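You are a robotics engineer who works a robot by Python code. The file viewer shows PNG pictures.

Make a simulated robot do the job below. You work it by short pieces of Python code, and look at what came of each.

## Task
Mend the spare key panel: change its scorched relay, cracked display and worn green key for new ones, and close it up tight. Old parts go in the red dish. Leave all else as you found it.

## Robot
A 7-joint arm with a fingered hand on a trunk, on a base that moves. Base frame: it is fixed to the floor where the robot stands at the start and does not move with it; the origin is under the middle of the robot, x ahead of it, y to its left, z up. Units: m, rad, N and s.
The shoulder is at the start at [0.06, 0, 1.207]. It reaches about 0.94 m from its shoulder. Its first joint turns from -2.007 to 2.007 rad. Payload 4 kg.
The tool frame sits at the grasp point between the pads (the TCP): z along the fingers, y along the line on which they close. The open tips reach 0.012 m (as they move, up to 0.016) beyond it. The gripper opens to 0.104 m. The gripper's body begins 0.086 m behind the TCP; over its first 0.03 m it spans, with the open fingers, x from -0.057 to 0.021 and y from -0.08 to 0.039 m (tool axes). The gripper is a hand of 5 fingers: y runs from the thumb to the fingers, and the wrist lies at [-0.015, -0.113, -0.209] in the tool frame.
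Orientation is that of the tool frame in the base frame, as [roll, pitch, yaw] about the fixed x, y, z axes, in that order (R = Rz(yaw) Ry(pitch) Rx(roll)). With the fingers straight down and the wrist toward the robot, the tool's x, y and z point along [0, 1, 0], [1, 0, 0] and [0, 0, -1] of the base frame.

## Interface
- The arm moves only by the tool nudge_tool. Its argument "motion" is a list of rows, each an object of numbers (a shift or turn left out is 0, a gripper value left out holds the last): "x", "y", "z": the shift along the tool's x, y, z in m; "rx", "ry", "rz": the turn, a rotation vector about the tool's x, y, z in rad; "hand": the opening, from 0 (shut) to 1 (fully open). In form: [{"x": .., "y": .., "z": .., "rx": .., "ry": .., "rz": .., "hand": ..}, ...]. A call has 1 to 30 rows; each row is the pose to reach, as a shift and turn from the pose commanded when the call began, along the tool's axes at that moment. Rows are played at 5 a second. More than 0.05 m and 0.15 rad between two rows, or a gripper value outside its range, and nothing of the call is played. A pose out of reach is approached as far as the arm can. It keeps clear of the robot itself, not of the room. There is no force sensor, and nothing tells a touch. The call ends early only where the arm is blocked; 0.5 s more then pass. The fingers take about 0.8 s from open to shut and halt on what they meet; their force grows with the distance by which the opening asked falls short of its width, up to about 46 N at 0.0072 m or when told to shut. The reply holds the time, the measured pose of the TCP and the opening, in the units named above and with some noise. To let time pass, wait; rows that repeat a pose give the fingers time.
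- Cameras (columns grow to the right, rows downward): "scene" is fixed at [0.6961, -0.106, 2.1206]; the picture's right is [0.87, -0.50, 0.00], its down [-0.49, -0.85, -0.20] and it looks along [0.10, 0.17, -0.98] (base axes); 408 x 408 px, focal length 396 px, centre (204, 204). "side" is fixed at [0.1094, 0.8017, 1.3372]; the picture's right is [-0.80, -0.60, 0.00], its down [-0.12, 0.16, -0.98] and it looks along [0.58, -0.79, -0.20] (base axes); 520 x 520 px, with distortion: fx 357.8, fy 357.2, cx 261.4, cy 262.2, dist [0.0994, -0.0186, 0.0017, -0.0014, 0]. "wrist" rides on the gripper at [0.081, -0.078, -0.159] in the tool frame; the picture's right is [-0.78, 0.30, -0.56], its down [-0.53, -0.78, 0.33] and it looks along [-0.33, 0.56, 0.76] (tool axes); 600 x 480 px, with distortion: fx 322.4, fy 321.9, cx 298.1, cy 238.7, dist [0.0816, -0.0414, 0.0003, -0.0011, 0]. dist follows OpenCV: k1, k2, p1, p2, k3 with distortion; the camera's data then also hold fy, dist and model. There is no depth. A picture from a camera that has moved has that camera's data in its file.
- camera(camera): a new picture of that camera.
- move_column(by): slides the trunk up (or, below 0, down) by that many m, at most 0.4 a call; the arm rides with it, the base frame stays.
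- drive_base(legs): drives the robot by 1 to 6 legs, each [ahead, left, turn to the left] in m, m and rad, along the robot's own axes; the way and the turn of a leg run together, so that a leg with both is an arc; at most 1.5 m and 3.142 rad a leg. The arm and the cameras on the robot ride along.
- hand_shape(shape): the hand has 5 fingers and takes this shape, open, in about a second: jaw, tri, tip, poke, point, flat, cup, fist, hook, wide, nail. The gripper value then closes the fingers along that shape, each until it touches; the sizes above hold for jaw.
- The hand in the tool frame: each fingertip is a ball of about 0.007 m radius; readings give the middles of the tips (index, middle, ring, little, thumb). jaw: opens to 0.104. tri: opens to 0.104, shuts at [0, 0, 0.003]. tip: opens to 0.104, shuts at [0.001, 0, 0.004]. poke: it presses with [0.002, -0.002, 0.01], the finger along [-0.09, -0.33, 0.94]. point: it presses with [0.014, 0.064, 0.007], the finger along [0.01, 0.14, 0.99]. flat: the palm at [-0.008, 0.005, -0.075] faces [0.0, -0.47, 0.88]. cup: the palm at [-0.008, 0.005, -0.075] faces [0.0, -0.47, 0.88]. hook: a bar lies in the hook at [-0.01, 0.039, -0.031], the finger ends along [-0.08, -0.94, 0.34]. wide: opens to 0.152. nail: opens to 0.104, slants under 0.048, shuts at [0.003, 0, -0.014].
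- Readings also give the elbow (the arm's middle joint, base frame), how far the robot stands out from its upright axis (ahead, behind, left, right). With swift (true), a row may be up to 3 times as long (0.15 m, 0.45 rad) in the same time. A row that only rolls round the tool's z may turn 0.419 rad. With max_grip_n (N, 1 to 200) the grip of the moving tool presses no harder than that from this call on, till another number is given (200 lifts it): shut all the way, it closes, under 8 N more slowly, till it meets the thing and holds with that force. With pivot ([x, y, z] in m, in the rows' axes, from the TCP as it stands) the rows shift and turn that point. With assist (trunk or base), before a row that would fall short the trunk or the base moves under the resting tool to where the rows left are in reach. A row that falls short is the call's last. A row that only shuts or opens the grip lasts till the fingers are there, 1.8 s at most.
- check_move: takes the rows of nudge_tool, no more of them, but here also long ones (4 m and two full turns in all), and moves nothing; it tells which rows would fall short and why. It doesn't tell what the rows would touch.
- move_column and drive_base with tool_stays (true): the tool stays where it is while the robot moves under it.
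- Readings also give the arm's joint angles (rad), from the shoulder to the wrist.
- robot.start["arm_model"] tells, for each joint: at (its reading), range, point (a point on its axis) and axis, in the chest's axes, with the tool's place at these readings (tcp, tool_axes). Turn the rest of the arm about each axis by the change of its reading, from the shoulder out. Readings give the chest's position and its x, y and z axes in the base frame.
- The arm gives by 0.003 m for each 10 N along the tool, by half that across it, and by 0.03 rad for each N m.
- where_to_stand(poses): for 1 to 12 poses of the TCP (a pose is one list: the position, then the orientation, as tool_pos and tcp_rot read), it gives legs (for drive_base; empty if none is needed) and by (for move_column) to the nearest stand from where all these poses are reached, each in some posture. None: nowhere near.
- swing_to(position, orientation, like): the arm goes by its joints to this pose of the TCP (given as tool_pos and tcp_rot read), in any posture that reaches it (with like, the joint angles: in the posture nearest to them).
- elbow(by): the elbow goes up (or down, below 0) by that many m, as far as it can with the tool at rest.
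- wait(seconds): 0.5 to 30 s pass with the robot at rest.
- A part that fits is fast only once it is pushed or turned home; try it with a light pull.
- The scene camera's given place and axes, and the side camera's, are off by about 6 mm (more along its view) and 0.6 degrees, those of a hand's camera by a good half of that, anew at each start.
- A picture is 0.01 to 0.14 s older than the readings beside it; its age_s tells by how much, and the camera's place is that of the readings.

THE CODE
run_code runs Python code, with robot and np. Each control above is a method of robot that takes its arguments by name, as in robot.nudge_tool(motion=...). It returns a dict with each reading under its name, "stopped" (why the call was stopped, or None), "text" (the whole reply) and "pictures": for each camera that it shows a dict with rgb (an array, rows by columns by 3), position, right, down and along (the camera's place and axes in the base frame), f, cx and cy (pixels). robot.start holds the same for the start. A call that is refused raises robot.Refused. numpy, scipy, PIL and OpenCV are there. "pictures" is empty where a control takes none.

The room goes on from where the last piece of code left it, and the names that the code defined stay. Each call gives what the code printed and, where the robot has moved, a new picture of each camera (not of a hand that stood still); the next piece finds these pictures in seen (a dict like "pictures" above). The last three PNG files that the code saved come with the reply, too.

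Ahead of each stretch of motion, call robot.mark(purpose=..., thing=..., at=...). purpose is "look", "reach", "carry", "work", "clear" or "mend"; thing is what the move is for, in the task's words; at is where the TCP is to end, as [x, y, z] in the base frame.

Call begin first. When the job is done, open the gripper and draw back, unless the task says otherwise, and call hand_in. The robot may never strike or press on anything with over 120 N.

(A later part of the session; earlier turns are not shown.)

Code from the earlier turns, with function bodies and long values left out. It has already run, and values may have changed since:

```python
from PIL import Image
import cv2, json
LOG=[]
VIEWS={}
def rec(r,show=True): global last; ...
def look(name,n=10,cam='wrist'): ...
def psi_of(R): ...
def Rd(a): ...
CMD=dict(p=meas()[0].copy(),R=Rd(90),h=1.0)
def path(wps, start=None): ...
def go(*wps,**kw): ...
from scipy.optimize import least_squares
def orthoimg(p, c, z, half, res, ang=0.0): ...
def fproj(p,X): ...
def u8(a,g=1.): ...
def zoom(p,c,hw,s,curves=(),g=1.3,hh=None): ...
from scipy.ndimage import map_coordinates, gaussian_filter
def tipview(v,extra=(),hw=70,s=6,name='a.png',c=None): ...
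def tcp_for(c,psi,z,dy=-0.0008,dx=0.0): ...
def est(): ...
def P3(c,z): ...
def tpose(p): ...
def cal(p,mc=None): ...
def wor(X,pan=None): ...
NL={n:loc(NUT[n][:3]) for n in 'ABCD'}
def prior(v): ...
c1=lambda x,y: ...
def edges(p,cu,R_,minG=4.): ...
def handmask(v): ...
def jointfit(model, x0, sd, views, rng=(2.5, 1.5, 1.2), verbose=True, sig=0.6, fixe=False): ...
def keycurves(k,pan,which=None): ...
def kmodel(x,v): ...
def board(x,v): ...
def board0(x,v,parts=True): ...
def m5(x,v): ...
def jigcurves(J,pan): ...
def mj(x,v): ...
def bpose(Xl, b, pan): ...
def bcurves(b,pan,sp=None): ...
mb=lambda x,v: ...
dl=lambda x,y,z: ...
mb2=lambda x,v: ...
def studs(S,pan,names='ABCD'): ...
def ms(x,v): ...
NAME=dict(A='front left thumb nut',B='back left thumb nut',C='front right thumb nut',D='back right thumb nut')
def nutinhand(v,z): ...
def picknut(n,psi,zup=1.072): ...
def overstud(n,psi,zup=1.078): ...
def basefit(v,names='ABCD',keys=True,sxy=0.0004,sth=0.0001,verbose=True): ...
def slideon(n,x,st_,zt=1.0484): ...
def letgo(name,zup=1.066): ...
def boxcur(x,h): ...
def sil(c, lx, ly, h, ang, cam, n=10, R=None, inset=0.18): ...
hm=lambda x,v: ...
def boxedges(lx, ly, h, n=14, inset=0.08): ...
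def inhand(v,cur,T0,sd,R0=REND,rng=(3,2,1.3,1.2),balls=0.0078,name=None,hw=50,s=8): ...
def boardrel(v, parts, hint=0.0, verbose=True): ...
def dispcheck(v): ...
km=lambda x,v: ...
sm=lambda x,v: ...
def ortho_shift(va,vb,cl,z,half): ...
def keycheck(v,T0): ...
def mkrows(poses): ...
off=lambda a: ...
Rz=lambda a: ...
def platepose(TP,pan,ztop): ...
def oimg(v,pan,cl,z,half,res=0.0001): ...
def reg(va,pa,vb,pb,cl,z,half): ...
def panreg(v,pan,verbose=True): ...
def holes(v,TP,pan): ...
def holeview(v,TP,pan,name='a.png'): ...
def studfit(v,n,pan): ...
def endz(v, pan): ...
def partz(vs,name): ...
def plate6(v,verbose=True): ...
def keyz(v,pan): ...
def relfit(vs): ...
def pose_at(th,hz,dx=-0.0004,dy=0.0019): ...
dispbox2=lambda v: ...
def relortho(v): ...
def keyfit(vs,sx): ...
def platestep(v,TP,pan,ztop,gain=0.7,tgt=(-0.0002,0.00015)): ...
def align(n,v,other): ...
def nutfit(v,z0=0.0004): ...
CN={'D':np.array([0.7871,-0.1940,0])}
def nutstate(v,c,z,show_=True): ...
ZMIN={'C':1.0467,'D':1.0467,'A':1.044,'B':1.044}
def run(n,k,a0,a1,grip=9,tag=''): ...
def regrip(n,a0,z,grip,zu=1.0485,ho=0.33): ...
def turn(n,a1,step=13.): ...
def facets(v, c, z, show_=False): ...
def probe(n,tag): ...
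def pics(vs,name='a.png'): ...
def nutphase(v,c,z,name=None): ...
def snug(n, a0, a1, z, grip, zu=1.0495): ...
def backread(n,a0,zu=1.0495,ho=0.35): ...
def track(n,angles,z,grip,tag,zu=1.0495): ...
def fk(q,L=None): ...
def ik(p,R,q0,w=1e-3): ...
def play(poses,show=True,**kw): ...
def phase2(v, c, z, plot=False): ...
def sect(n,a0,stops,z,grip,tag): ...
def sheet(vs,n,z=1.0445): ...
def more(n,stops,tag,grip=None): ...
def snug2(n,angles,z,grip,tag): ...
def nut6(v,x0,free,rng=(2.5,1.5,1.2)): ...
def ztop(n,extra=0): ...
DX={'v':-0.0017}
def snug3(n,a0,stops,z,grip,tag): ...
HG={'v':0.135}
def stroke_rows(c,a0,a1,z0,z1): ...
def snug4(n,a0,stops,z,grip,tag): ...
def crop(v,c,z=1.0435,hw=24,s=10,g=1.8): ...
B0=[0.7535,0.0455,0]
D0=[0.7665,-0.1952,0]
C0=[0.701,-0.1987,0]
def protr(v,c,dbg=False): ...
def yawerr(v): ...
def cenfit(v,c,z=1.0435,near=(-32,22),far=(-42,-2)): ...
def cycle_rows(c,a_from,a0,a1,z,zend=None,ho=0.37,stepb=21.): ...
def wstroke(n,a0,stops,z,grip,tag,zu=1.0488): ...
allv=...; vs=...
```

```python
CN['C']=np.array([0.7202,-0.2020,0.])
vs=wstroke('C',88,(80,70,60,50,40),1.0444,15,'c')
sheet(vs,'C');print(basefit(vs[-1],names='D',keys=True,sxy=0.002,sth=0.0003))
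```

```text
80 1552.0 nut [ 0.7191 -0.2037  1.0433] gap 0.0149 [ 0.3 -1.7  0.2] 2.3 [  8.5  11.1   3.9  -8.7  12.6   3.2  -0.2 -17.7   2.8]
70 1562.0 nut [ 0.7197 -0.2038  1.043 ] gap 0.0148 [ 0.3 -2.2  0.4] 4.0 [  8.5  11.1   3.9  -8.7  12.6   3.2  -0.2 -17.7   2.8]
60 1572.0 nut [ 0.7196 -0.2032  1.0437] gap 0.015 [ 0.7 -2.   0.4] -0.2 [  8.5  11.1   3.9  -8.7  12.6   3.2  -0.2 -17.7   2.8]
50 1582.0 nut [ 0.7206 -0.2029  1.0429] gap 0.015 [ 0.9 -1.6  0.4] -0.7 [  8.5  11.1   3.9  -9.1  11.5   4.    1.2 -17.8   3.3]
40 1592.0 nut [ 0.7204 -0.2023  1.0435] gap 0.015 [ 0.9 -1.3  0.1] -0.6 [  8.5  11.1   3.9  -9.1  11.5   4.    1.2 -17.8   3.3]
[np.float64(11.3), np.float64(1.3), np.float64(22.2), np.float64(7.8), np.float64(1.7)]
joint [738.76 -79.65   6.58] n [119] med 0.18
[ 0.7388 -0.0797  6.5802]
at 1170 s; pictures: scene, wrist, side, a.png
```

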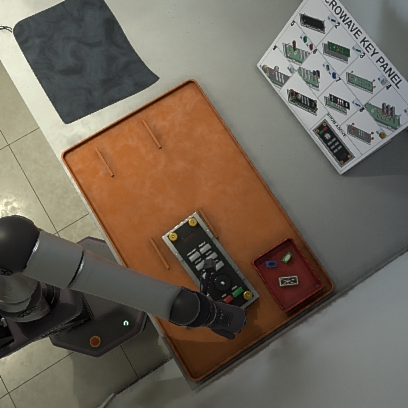

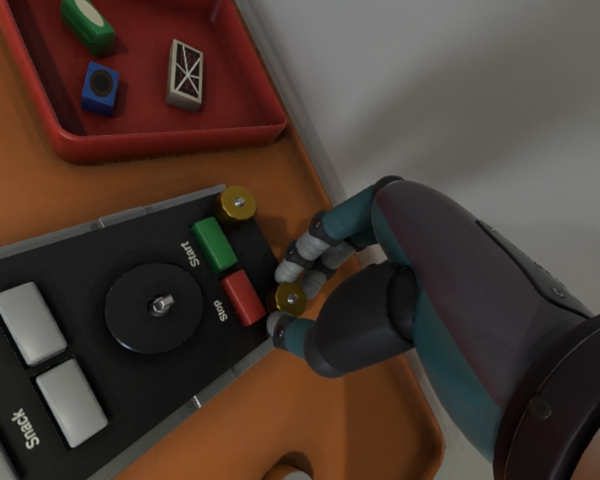

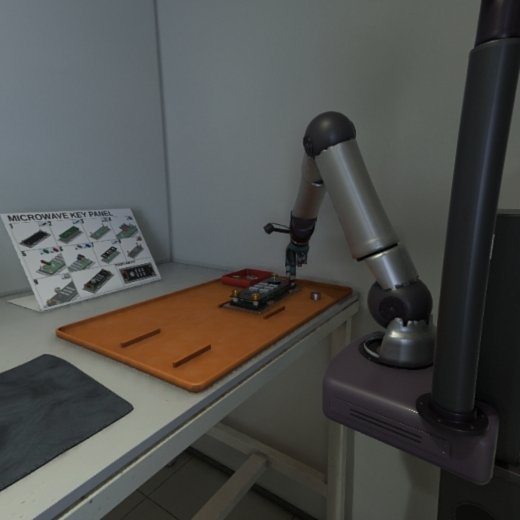

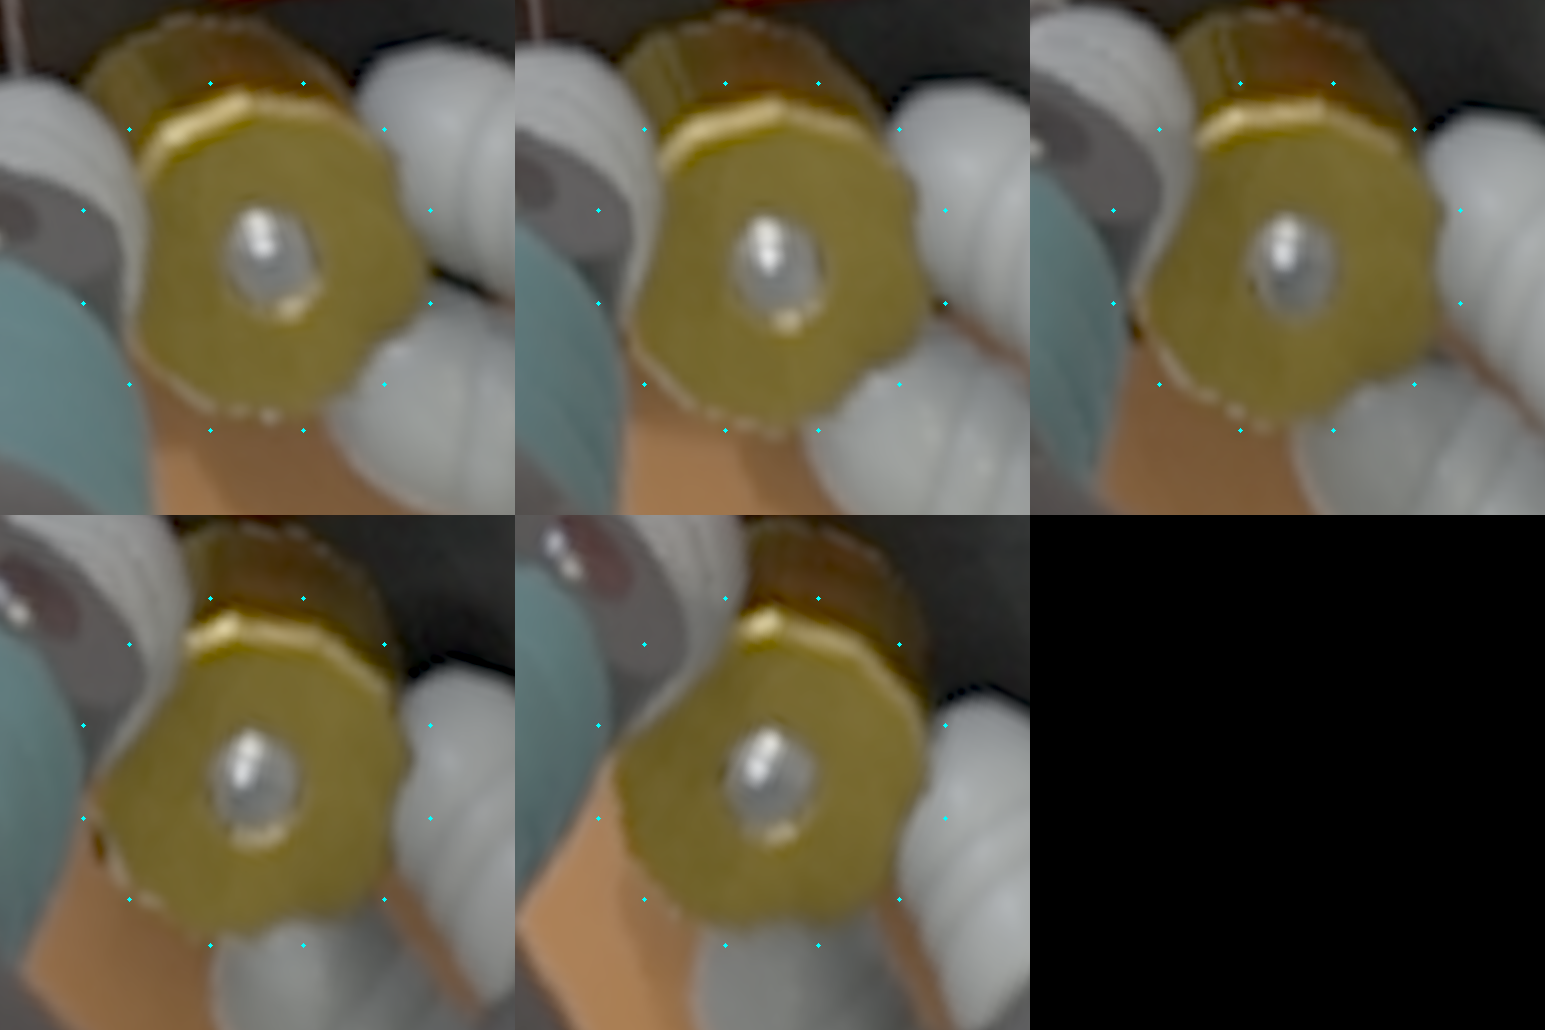

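```python
allv=[]
for j in range(4):
    vs=wstroke('C',92,(78,63,48,33),1.0443,13,'d%d'%j);allv=vs
    if len(vs)<4:break
    ph=[protr(v,CN['C'])['ph'] for v in vs];d=[(ph[i]-ph[i+1])%30 for i in range(3)];print('diff',np.round(d,1))
    if not all(9<x_<21 for x_ in d):break
sheet(allv,'C')
```

```text
78 1606.0 nut [ 0.7197 -0.2039  1.0433] gap 0.0173 [-0.  -1.9  0.4] 7.3 [  8.5  13.5   3.1  -8.7  12.2   1.9  -1.  -17.4   3.1]
63 1621.0 nut [ 0.7192 -0.2025  1.0438] gap 0.0169 [-0.4 -1.2  0.2] 0.9 [  8.5  13.5   3.1  -8.7  12.2   1.9  -1.  -17.4   3.1]
48 1636.0 nut [ 0.7193 -0.2036  1.0426] gap 0.017 [-1.5 -1.5  1.1] 0.9 [  8.4  12.8   3.2  -8.7  12.2   1.9   1.3 -16.7   2.7]
33 1651.0 nut [ 0.7197 -0.203   1.0434] gap 0.0135 [-0.3 -0.6  1.8] 1.4 [  8.1  10.3   3.1  -8.7  12.2   1.9  -0.6 -14.9   2.4]
[np.float64(22.1), np.float64(6.5), np.float64(17.3), np.float64(6.5)]
diff [15.6 19.2 10.8]
78 1665.0 nut [ 0.7196 -0.2034  1.0433] gap 0.0211 [-1.3 -1.8  0.9] 2.9 [  8.9  13.6   2.9  -8.5  14.    1.9  -1.1 -16.4   1.6]
63 1680.0 nut [ 0.7193 -0.203   1.043 ] gap 0.0211 [-1.8 -1.4  0.7] 3.0 [  8.9  13.6   2.9  -8.5  14.    1.9   0.4 -16.8   1.6]
48 1695.0 nut [ 0.72   -0.2007  1.0456] gap 0.021 [-1.9 -1.4  0.7] 5.1 [  8.9  13.6   2.9  -8.5  14.    1.9   0.5 -15.7   2.2]
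33 1710.0 nut [ 0.7198 -0.2027  1.0433] gap 0.0208 [-1.   0.1  0.4] 5.2 [  8.9  13.6   2.9 -10.2  14.6   2.1   0.5 -15.7   2.2]
[np.float64(0.7), np.float64(13.4), np.float64(3.9), np.float64(21.7)]
diff [17.3  9.5 12.2]
78 1724.0 nut [ 0.7191 -0.2031  1.0433] gap 0.0204 [-1.3 -0.9  0.8] 8.6 [  9.4  13.5   3.4 -10.   14.1   0.2  -1.7 -16.9   1.2]
63 1739.0 nut [ 0.7197 -0.2027  1.043 ] gap 0.0213 [-1.5 -1.3  0.4] 2.4 [  7.3  13.7   3.2 -10.   14.1   0.2  -2.6 -15.5   1.4]
48 1754.0 nut [ 0.7205 -0.2042  1.0428] gap 0.0212 [-1.3 -2.4  0.5] 5.6 [  7.3  13.7   3.2  -9.3  12.6   1.   -0.2 -17.7   2.5]
33 1769.0 nut [ 0.7199 -0.2028  1.0437] gap 0.0202 [0.7 0.5 0.4] 7.7 [  7.7  11.9   1.9  -9.2  13.7   2.    3.8 -17.1   2.1]
[np.float64(21.6), np.float64(14.9), np.float64(13.9), np.float64(18.5)]
diff [ 6.7  1.  25.4]
at 1191 s; pictures: scene, wrist, side, a.png
```

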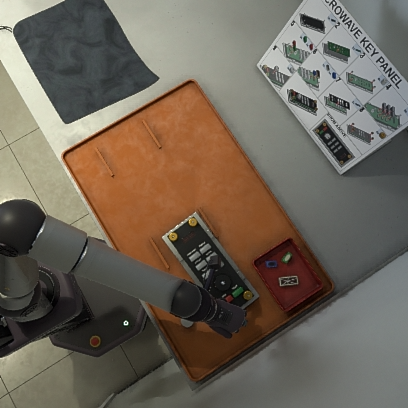

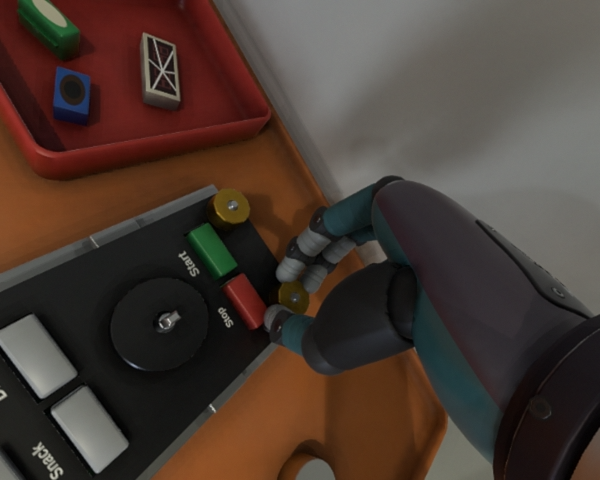

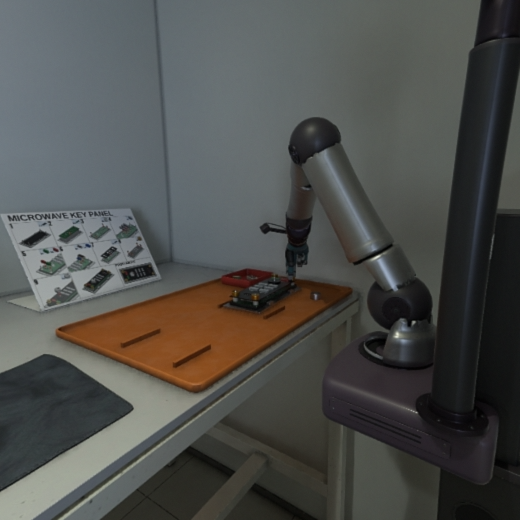

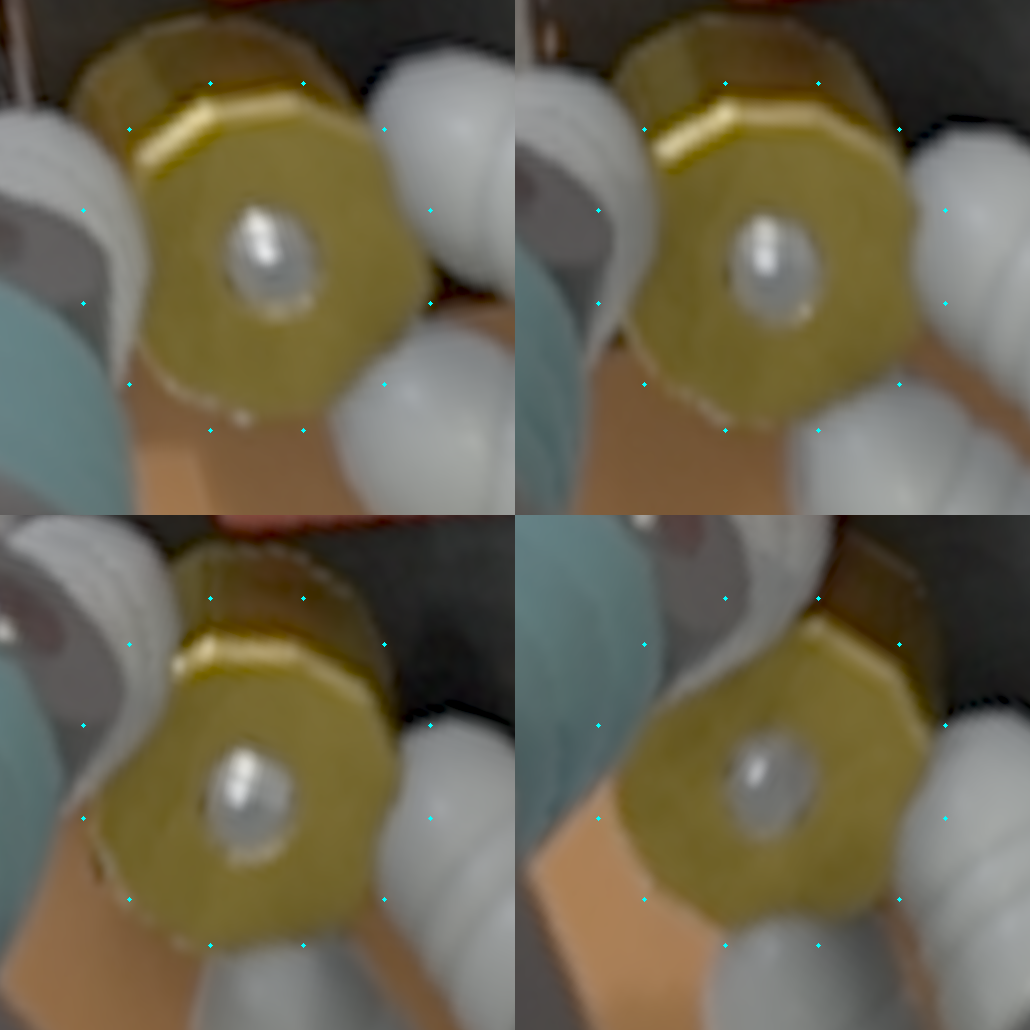

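```python
def polyphase(v,c,z=1.0435,show_=True):
    p=cal(VIEWS[v]);MK=handmask(v);cam=p['position'];img=p['f32']
    o=orthoimg(p,np.array(c[:2]),z,0.02,0.0002,0);ye=((o[...,1]-o[...,2])/(o.sum(2)+20)>0.17)&(o[...,1]/(o[...,0]+1)>0.72)&(o[...,1]/(o[...,0]+1)<1.02)
    k=np.hypot(*np.mgrid[-54:55,-54:55]);ker=((k<53)&(k>20)).astype(np.float32);s=cv2.filter2D(ye.astype(np.float32),-1,ker,borderType=cv2.BORDER_CONSTANT)
    iy,ix=np.unravel_index(s.argmax(),s.shape);cen=np.array([c[0]+(ix-100)*0.0002,c[1]-(iy-100)*0.0002])
    A=np.radians(np.arange(0,360,1.));rr=np.linspace(0.0092,0.0128,73)
    for it in range(3):
        X=np.stack([cen[0]+rr[None]*np.cos(A)[:,None],cen[1]+rr[None]*np.sin(A)[:,None],np.full((len(A),len(rr)),z)],-1);uv=fproj(p,X.reshape(-1,3)).reshape(len(A),len(rr),2)
        pr=np.stack([map_coordinates(img[...,k],[uv[...,1],uv[...,0]],order=3,prefilter=True,mode='nearest') for k in range(3)],-1)
        g=np.clip(pr[:,:-10,1]-pr[:,10:,1],0,None);w=np.clip(g-0.6*g.max(1,keepdims=True),0,None)+1e-9;r_=(w*rr[5:-5]).sum(1)/w.sum(1)*1e3
        ti=np.clip(np.round(uv[:,40]).astype(int),0,[599,479]);ok=(~MK[ti[:,1],ti[:,0]])&(g.max(1)>8)
        B=np.c_[np.ones(360),np.cos(A),np.sin(A),np.cos(2*A),np.sin(2*A),np.cos(12*A),np.sin(12*A)][ok]
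        k_=least_squares(lambda q:B@q-r_[ok],np.r_[11.3,np.zeros(6)],loss='cauchy',f_scale=0.15).x;cen=cen+k_[1:3]*1e-3
    q=complex(k_[5],k_[6]);ph=np.degrees(np.angle(q))/12%30
    im=u8(orthoimg(p,cen,z,0.016,0.0001,0),2.0).copy()
    for j in range(12):a=np.radians(ph+30*j);cv2.circle(im,(int(160+128*np.cos(a)),int(160-128*np.sin(a))),2,(0,255,255),-1)
    cv2.putText(im,'%s %.1f a%.2f'%(v,ph,abs(q)),(5,20),cv2.FONT_HERSHEY_SIMPLEX,0.55,(0,255,255),2)
    return round(float(ph),1),round(abs(q),2),int(ok.sum()),im
A0=[0.6878,0.042,0]
sets=[('a0',A0),('a0',B0),('b0',B0),('b0',A0),('d0',D0),('c0',C0),('c0',D0),('d0',C0),
('n1B',CN['A']),('oB',CN['A']),('sBn40',CN['A']),('sBp00',CN['A']),('Bend',CN['B']),('sBq40',CN['B']),('Dend',CN['D']),('nC_1420',CN['D']),('nC_156',CN['D']),('sCd210',CN['C']),('sCd220',CN['C']),('sCd230',CN['C'])]
ims=[]
for v,c_ in sets:
    try:r_=polyphase(v,c_);print(v,np.round(c_[:2],3),r_[:3]);ims.append(r_[3])
    except Exception as e:print(v,e);ims.append(np.zeros((321,321,3),np.uint8))
Image.fromarray(np.vstack([np.hstack(ims[i:i+5]) for i in range(0,20,5)])).save('a.png')
```

```text
a0 [0.688 0.042] (4.9, 0.13, 198)
a0 [0.754 0.046] (2.5, 0.14, 360)
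b0 [0.754 0.046] (3.2, 0.16, 344)
b0 [0.688 0.042] (6.3, 0.19, 103)
d0 [ 0.766 -0.195] (4.2, 0.09, 216)
c0 [ 0.701 -0.199] (2.8, 0.19, 190)
c0 [ 0.766 -0.195] (7.8, 0.14, 355)
d0 [ 0.701 -0.199] (3.0, 0.15, 284)
n1B [0.691 0.037] (18.3, 0.17, 360)
oB [0.691 0.037] (18.4, 0.15, 360)
sBn40 [0.691 0.037] (16.1, 0.15, 314)
sBp00 [0.691 0.037] (17.9, 0.15, 311)
Bend [0.758 0.046] (17.3, 0.17, 271)
sBq40 [0.758 0.046] (18.9, 0.14, 78)
Dend [ 0.785 -0.196] (12.5, 0.13, 354)
nC_1420 [ 0.785 -0.196] (4.0, 0.15, 360)
nC_156 [ 0.785 -0.196] (2.5, 0.14, 360)
sCd210 [ 0.72  -0.202] (23.3, 0.15, 65)
sCd220 [ 0.72  -0.202] (19.1, 0.07, 63)
sCd230 [ 0.72  -0.202] (0.0, 0.0, 0)
at 1191 s; pictures: a.png
```

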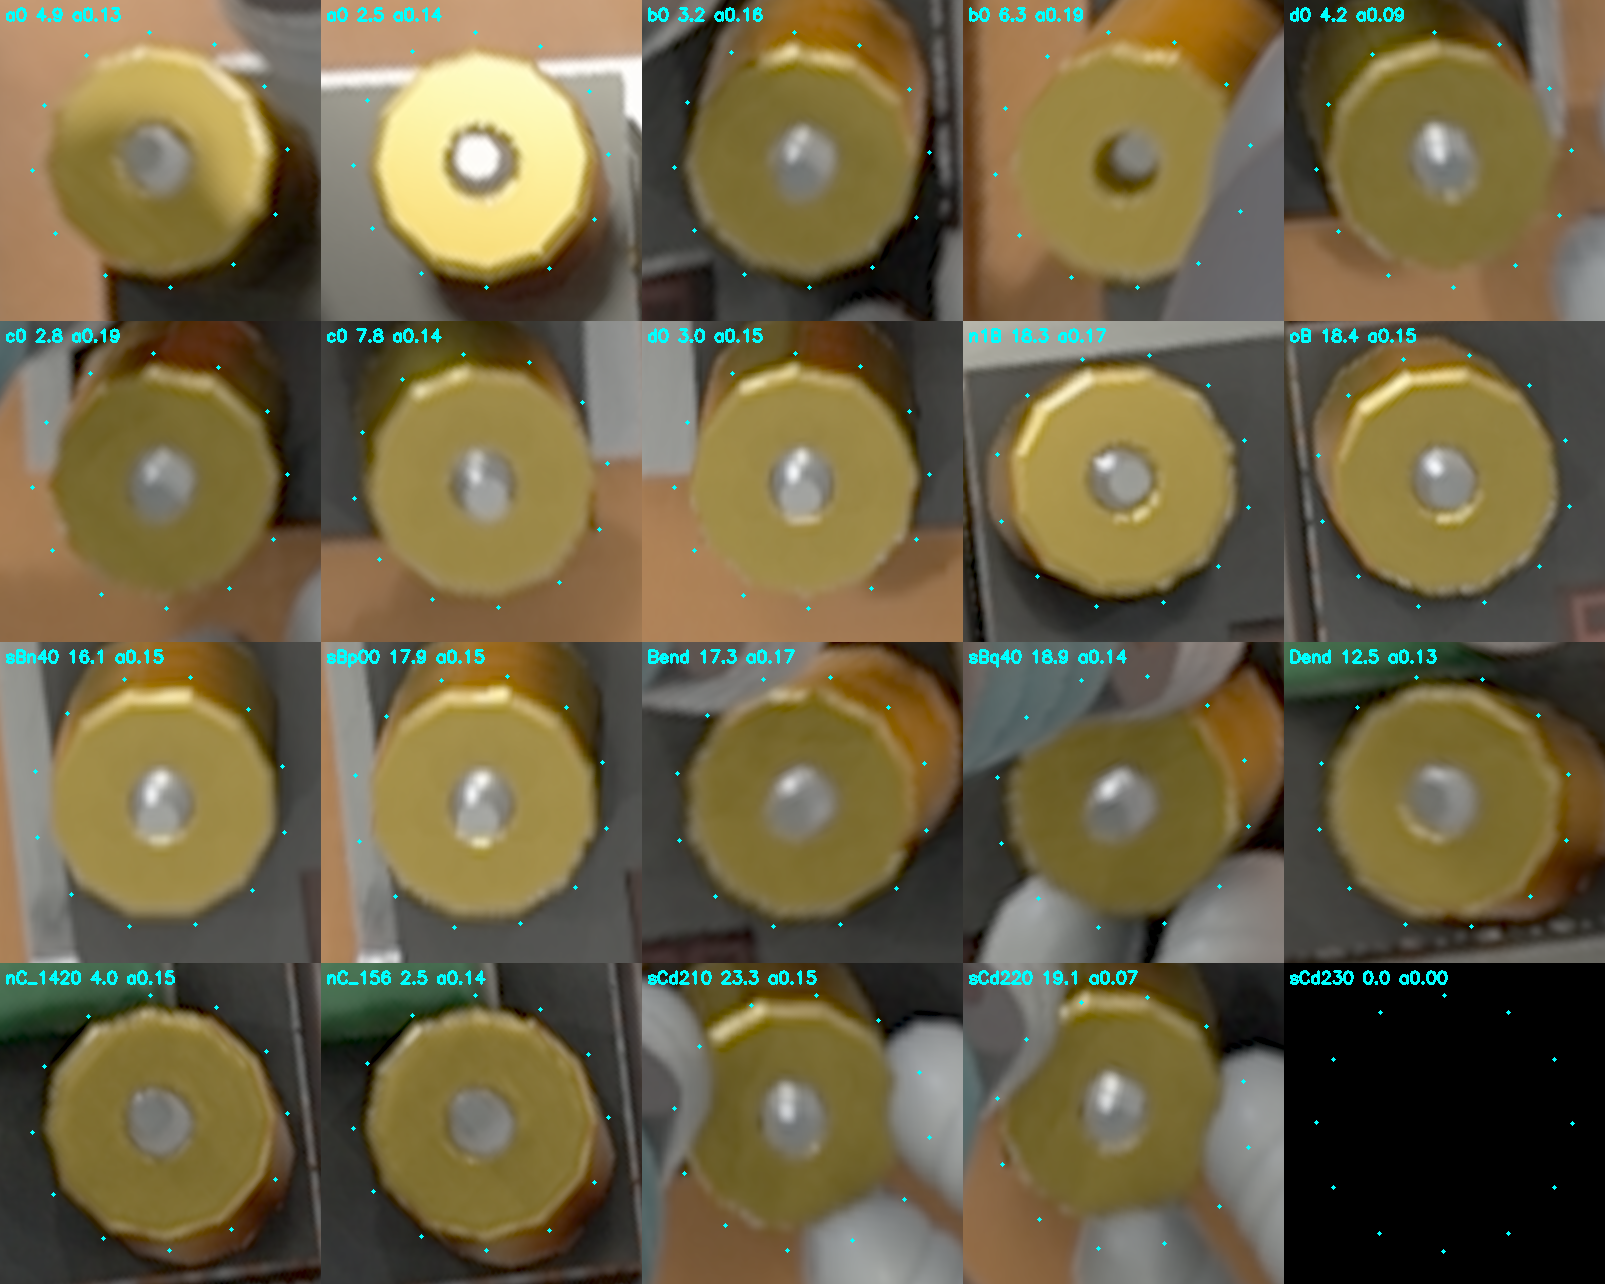

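```python
ims=[]
for v in ['sD_4','Dend','Dend2','sAd2','sBq40','Bend','n0C','n1C','n2C','nC_156','nC_472','nC_946','nC_1420','sCa00','sCa10','sCc40','sCd200','sCd210','sCd220','sCd230']:
    try:r_=polyphase(v,CN['D']);print(v,VIEWS[v]['st']['clock'],r_[:3]);ims.append(r_[3])
    except Exception as e:print(v,e);ims.append(np.zeros((321,321,3),np.uint8))
Image.fromarray(np.vstack([np.hstack(ims[i:i+5]) for i in range(0,20,5)])).save('a.png')
```

```text
sD_4 801.0 (12.0, 0.15, 347)
Dend 818.8 (12.5, 0.13, 354)
Dend2 822.0 (0.0, 0.0, 0)
sAd2 923.6 (21.4, 0.02, 212)
sBq40 1080.1 (27.0, 0.16, 156)
Bend 1081.8 (27.6, 0.22, 133)
n0C 1085.7 (2.6, 0.17, 360)
n1C 1090.1 (29.9, 0.18, 213)
n2C 1091.5 (0.5, 0.15, 158)
nC_156 1094.7 (2.5, 0.14, 360)
nC_472 1108.7 (2.7, 0.15, 360)
nC_946 1129.3 (3.4, 0.14, 360)
nC_1420 1149.7 (4.0, 0.15, 360)
sCa00 1155.1 (2.1, 0.18, 271)
sCa10 1156.9 (4.3, 0.14, 356)
sCc40 1170.3 (3.0, 0.15, 302)
sCd200 1187.9 (1.5, 0.14, 247)
sCd210 1189.0 (2.7, 0.14, 290)
sCd220 1190.0 (3.1, 0.15, 280)
sCd230 1191.0 (3.9, 0.13, 302)
at 1191 s; pictures: a.png
```

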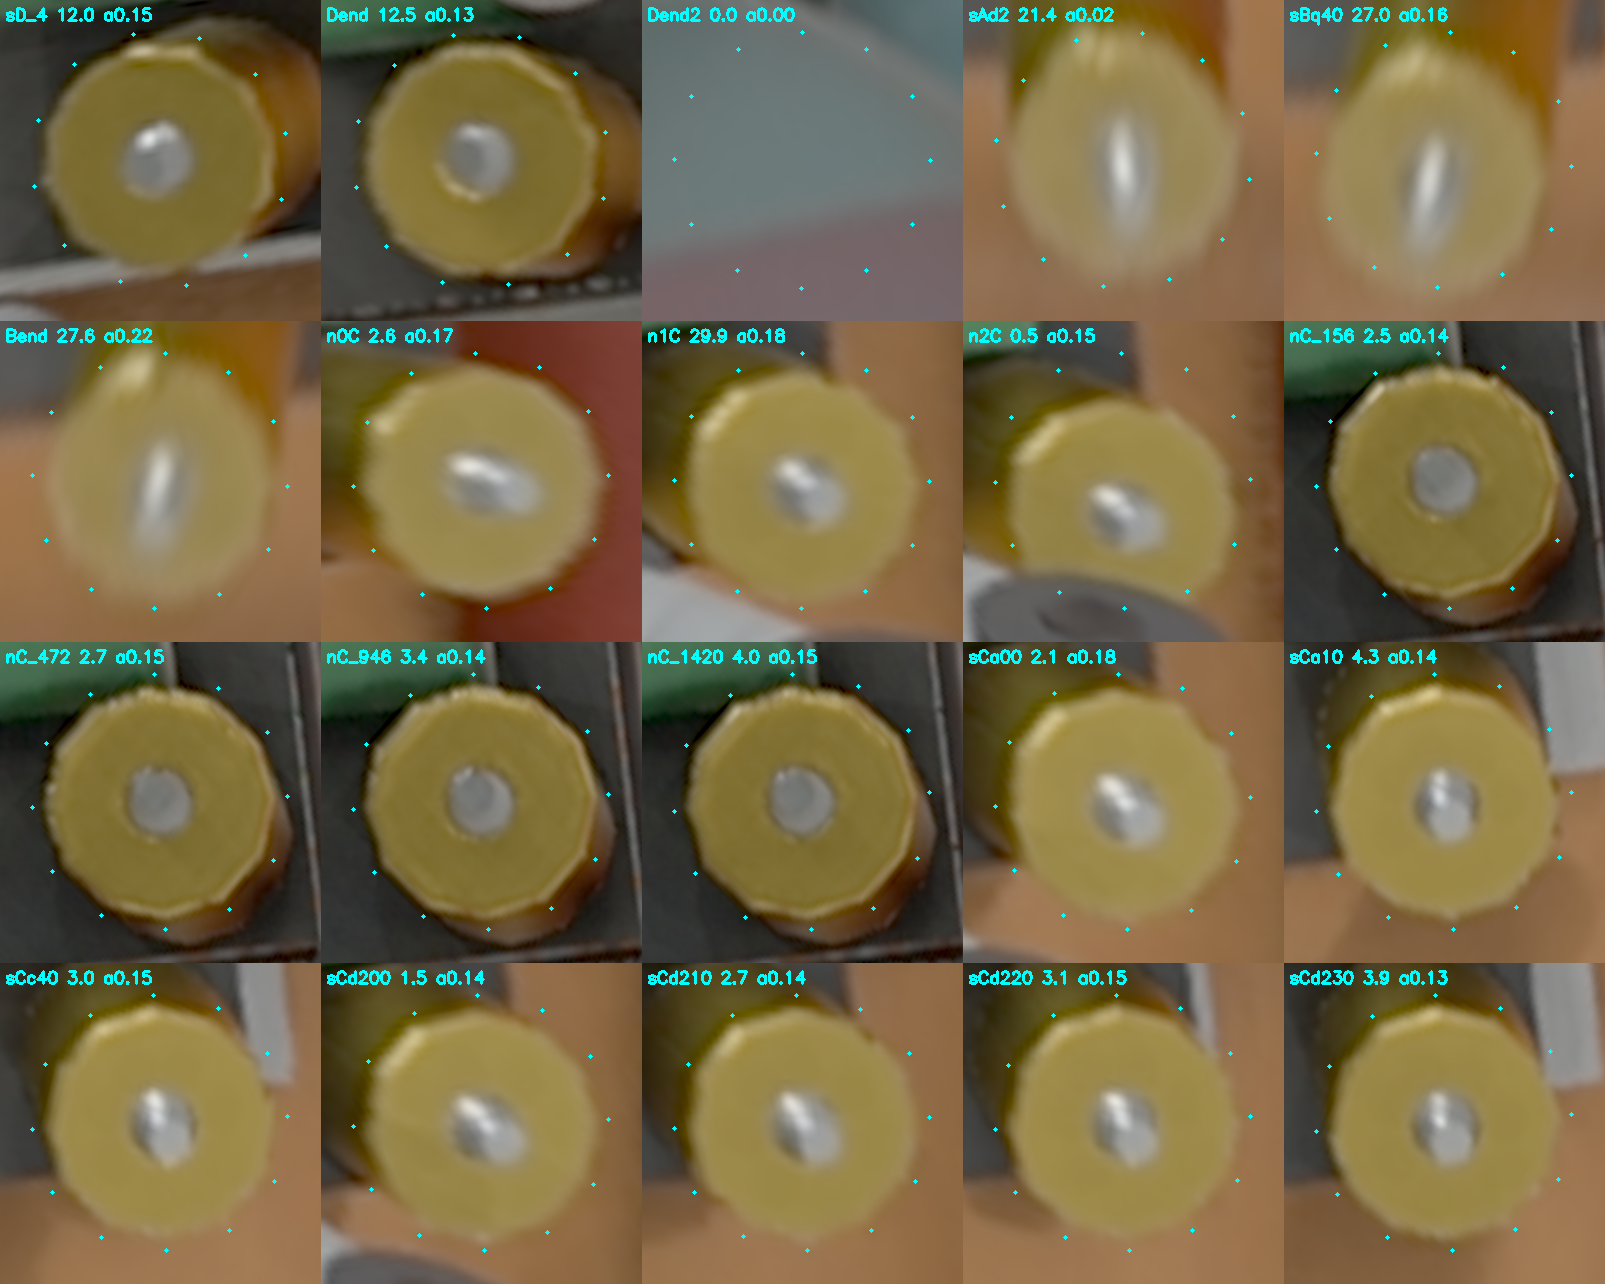

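```python
PAN=np.array([0.7386,-0.0798,6.55])
def hop(n,psi,frm,zup=1.066):
    p=CMD['p'].copy();robot.mark(purpose='clear',thing=NAME[frm],at=[p[0],p[1],zup])
    play([(p,CMD['R'],0.33)]+path([(P3(p,zup-0.004),None,0.33,0.01)],start=(p,CMD['R'],0.33)),show=False)
    c=wor(NL[n]);robot.mark(purpose='reach',thing=NAME[n],at=[c[0],c[1],1.0443]);d=c[:2]-p[:2];d/=np.linalg.norm(d)
    go((P3(p[:2]+0.01*d,zup),None,0.33,0.03),(P3(c[:2]-0.006*d,zup),psi,0.33,0.04),(P3(c,1.056),psi,0.33,0.012))
    v='hop%s%d'%(n,len(LOG));look(v,10);prior(v);x=nutstate(v,c,1.0435)[0];e=tpose(VIEWS[v])[0]-CMD['p']
    print('nut',x,'hand err',e*1e3);return v,x,e
v,x,e=hop('D',-19,'C')
rs=[polyphase(v,CN[k]) for k in 'DC'];print([r_[:3] for r_ in rs]);Image.fromarray(np.hstack([r_[3] for r_ in rs])).save('a.png')
```

```text
t 1195.3 cmd [ 0.7851 -0.196   1.056 ] -19.0 | err mm [ 1.4 -2.5 -0.9] mrad [-3.3  1.9  4.5] | read-meas [-1.2  2.   0.7] gap 0.0336 q [-0.286, 1.065, -1.318, 1.262, 0.433, 1.192, 1.14] stop None
nut [ 0.7857 -0.1948  1.044 ] hand err [ 0.9731 -2.2827 -0.2899]
[(3.2, 0.13, 218), (0.0, 0.0, 0)]
at 1195 s; pictures: scene, wrist, side, a.png
```

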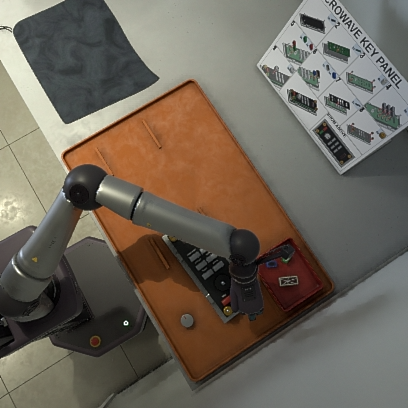

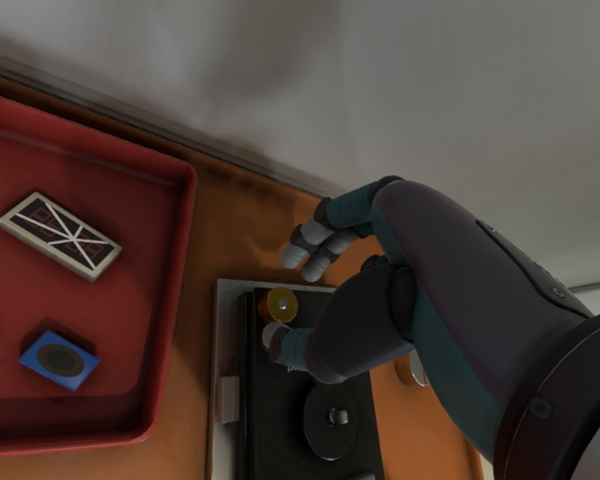

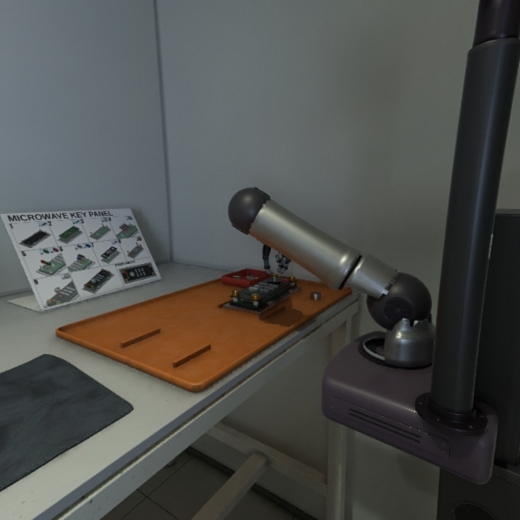

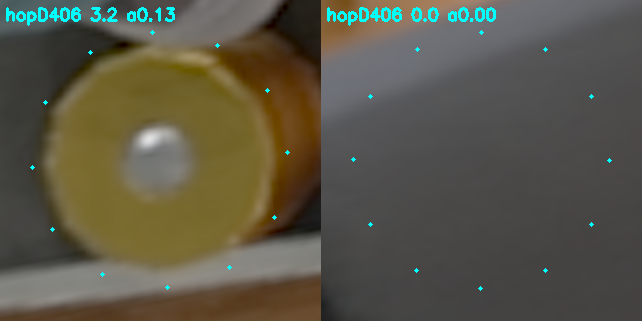

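```python
def snug5(n,stops,z,grip,tag):
    c=CN[n];a0=round(psi_of(CMD['R']),2);pc=tcp_for(c,a0,z,dy=-0.001,dx=DX['v']);robot.mark(purpose='work',thing=NAME[n],at=list(pc))
    play([(pc+[0,0,0.005],Rd(a0),0.3),(pc,Rd(a0),0.27),(pc,Rd(a0),HG['v'])],show=False,max_grip_n=grip)
    v='g%s%s'%(n,tag);look(v,10);prior(v);print('gap',last['finger_gap'],np.round((est()-CMD['p'])*1e3,1),np.array(last['fingertips'])[[0,1,4]].ravel()*1e3)
    vs=[v]
    for i,a in enumerate(stops):
        vs+=more(n,(a,),tag+str(i),grip)
        if np.linalg.norm((est()-CMD['p'])[:2])>0.0045:print('pushed off');break
    print([float(protr(v,c)['ph']) for v in vs]);sheet(vs,n);return vs
CN['D']=np.array([0.7848,-0.1944,0.])
vs=snug5('D',(-29,-39,-49,-59,-69),1.0444,14,'r')
```

```text
gap 0.013 [ 2.4 -0.4 -0.2] [  7.5  10.9   3.1  -8.1  13.    4.    0.5 -14.    2.9]
-29 1434.0 nut [ 0.7859 -0.1942  1.0436] gap 0.0116 [ 2.3 -0.5 -0.1] 3.3 [  7.4  10.1   3.2  -8.3  12.1   3.7   0.5 -14.    2.9]
-39 1444.0 nut [ 0.7858 -0.1949  1.0439] gap 0.0106 [ 2.5 -1.1  0.5] 7.0 [  7.9   9.1   2.7  -9.1  13.6   4.5  -0.9 -13.1   2.6]
-49 1454.0 nut [ 0.7864 -0.1949  1.0437] gap 0.0118 [ 2.  -1.6  0.2] 3.3 [  7.5  10.2   2.8  -9.1  13.6   4.5   0.4 -14.1   3.1]
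-59 1464.0 nut [ 0.7874 -0.1952  1.0447] gap 0.0111 [ 2.3 -2.   0.2] 5.3 [  8.7   8.6   3.5  -7.8  13.3   3.5  -1.1 -14.2   2.3]
-69 1474.0 nut [ 0.783  -0.195   1.0442] gap 0.0112 [ 2.4 -2.1  0.2] 1.1 [  9.   10.9   3.7  -8.6  13.2   4.    0.2 -14.9   3.2]
[3.2, 0.1, 13.7, 7.2, 1.8, 29.8]
at 1202 s; pictures: scene, wrist, side, a.png
```

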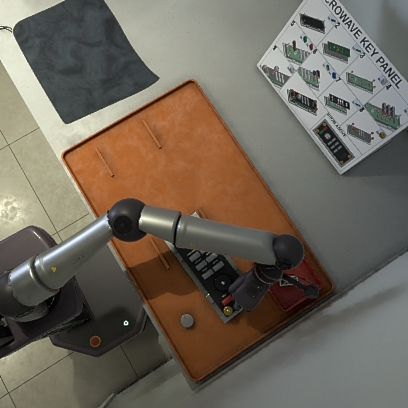

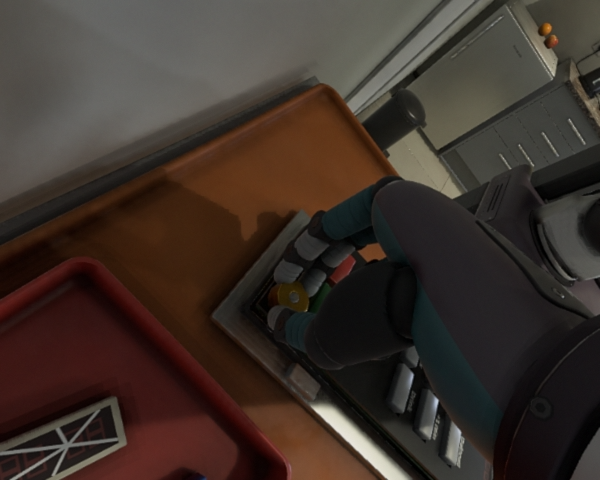

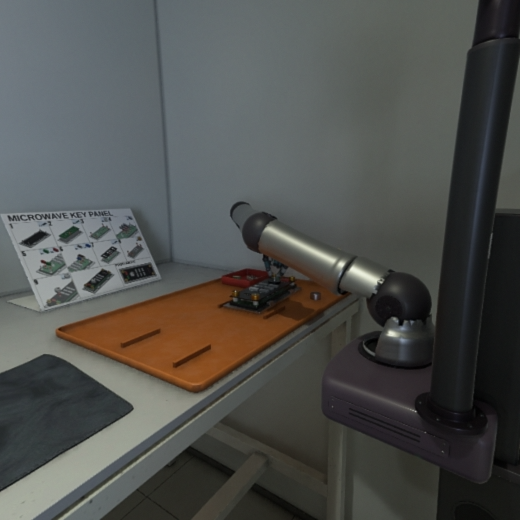

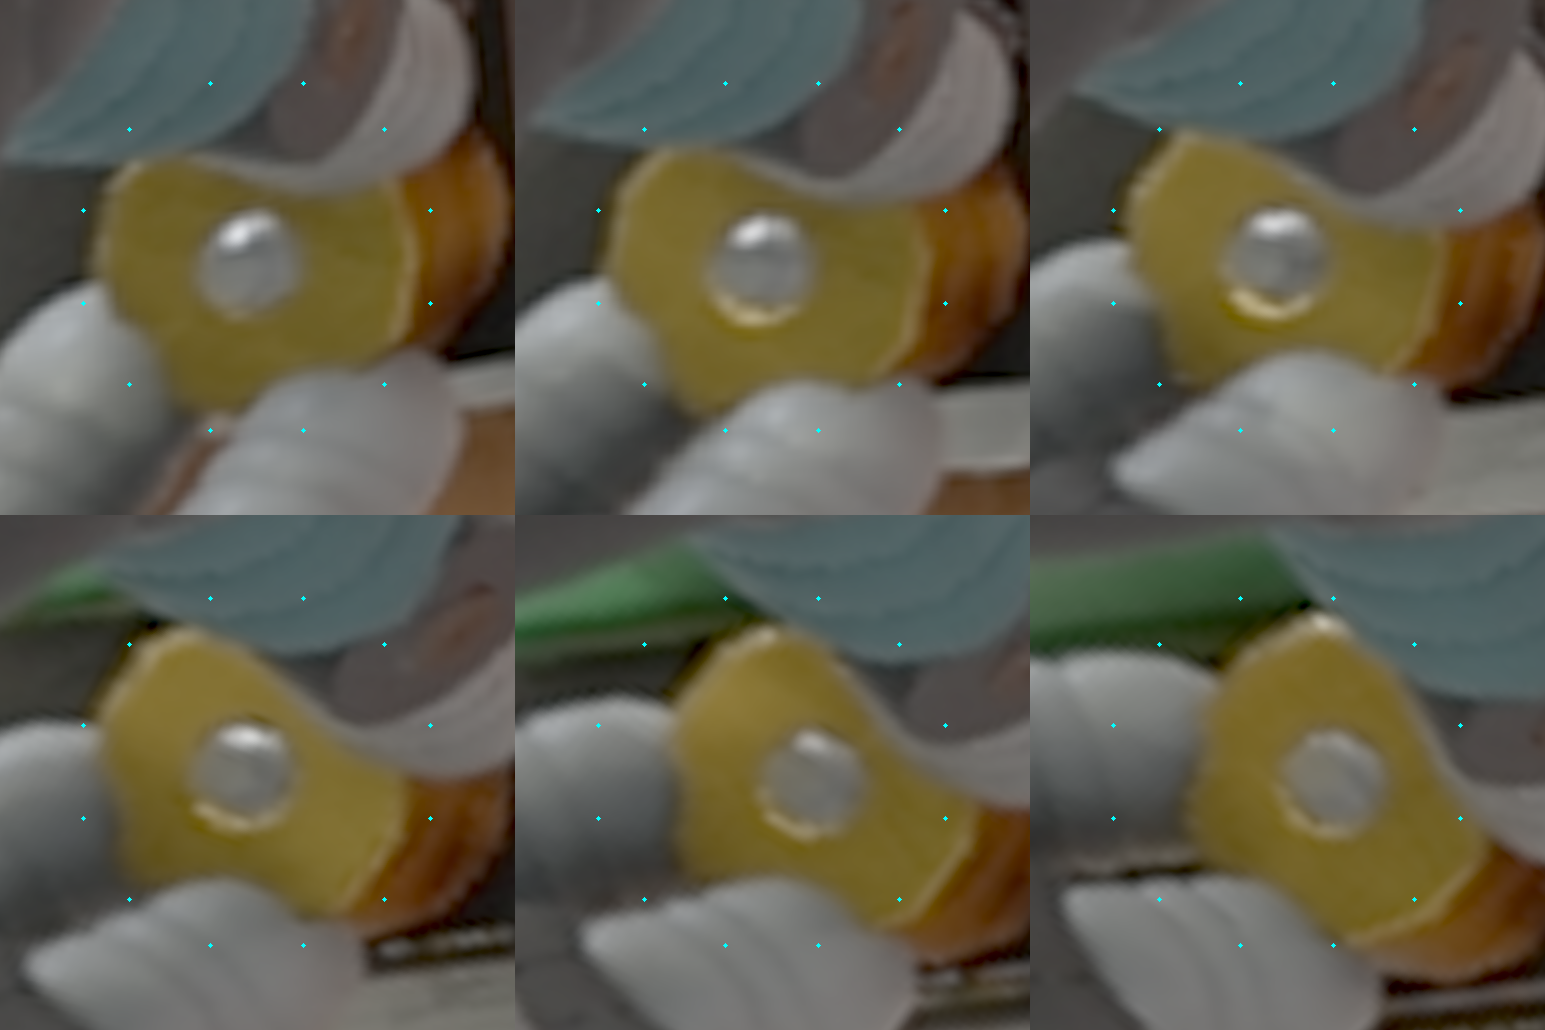

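```python
p=CMD['p'].copy();robot.mark(purpose='clear',thing=NAME['D'],at=[p[0],p[1],1.066])
play([(p,CMD['R'],0.3)]+path([(P3(p,1.066),None,0.33,0.011)],start=(p,CMD['R'],0.3)),show=False)
v='Dend3';look(v,10);prior(v)
rs=[polyphase(v,CN['D'])];print([r_[:3] for r_ in rs])
ims=[]
for k in ['nA_158','sAa2','sAc2','sAd2','sBa2','sBd2','sBi0','sBq00']:
    p_=cal(VIEWS[k]);im=zoom(p_,fproj(p_,np.array([0.7852,-0.1958,1.041]))[0],15,12,[],2.0).copy();cv2.putText(im,'%s %d'%(k,VIEWS[k]['st']['clock']),(5,20),cv2.FONT_HERSHEY_SIMPLEX,0.6,(0,255,255),2);ims.append(im)
Image.fromarray(np.vstack([np.hstack(ims[:4]),np.hstack(ims[4:])])).save('b.png');Image.fromarray(rs[0][3]).save('a.png')
```

```text
[(4.3, 0.13, 246)]
at 1204 s; pictures: scene, wrist, side, b.png, a.png
```

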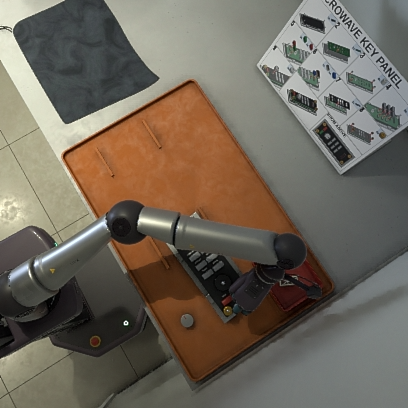

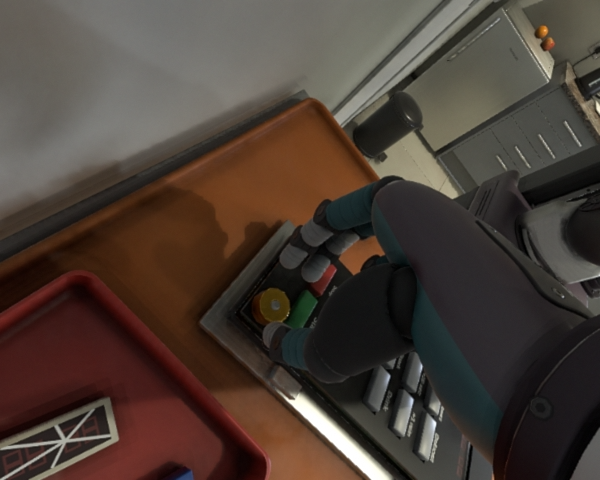

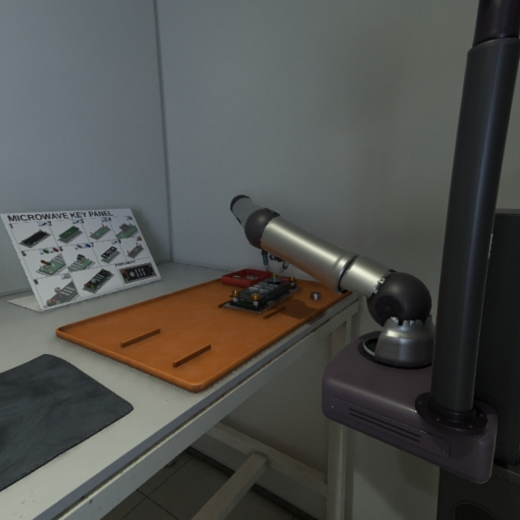

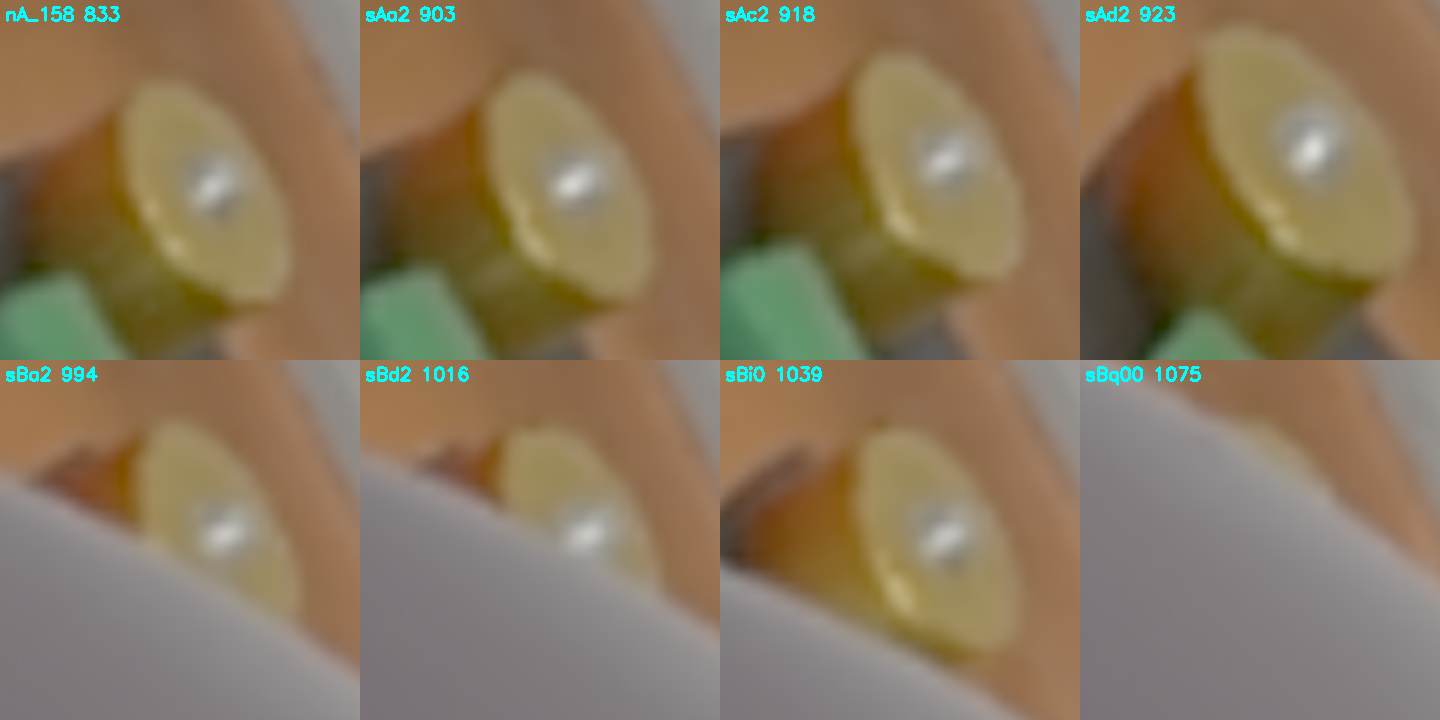

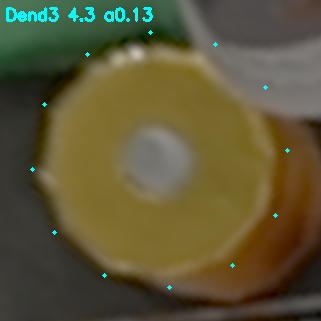

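```python
CN['D']=np.array([0.7842,-0.1940,0.]);HG['v']=0.07;DX['v']=-0.0005
c=CN['D'];robot.mark(purpose='work',thing=NAME['D'],at=[c[0],c[1],1.0443])
go((P3(c,1.056),-19,0.33,0.02),show=False)
vs=snug5('D',(-29,-39,-49,-59,-67),1.0444,14,'s')
```

```text
gap 0.011 [ 1.2 -1.9  0.6] [  9.2   8.7   3.3  -8.4  11.9   4.1  -1.3 -14.    2.7]
-29 1484.0 nut [ 0.7863 -0.195   1.0442] gap 0.0109 [ 2.8 -2.1  0.4] 7.6 [  8.1   8.4   3.3  -9.   13.    4.6  -3.2 -13.6   1.6]
-39 1494.0 nut [ 0.7853 -0.1954  1.0435] gap 0.0105 [ 1.7 -1.9  0.3] 9.1 [  8.1   8.4   3.3  -9.8  12.2   3.7  -2.8 -13.4   3.1]
-49 1504.0 nut [ 0.7868 -0.1946  1.0451] gap 0.0105 [ 2.2 -2.4  0.9] 9.7 [  8.1   8.4   3.3  -9.8  12.2   3.7  -3.1 -13.7   2.8]
-59 1514.0 nut [ 0.7827 -0.1943  1.0444] gap 0.0108 [ 2.7 -3.6 -0. ] 7.0 [  7.9   6.    2.3  -9.7  12.1   2.9  10.2 -11.6   1.9]
-67 1522.0 nut [ 0.7818 -0.1946  1.0443] gap 0.0102 [ 1.7 -6.4  0.3] 4.0 [  8.3   6.1   3.4  -9.7  12.1   2.9   5.5 -13.    2.9]
pushed off
code236:28: RuntimeWarning: divide by zero encountered in scalar divide
  far=xs[i]+(0.5-prof[i])/(prof[i+1]-prof[i])*0.05
[6.4, 6.0, 8.9, 2.9, 13.4, 14.1]
at 1213 s; pictures: scene, wrist, side, a.png
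```

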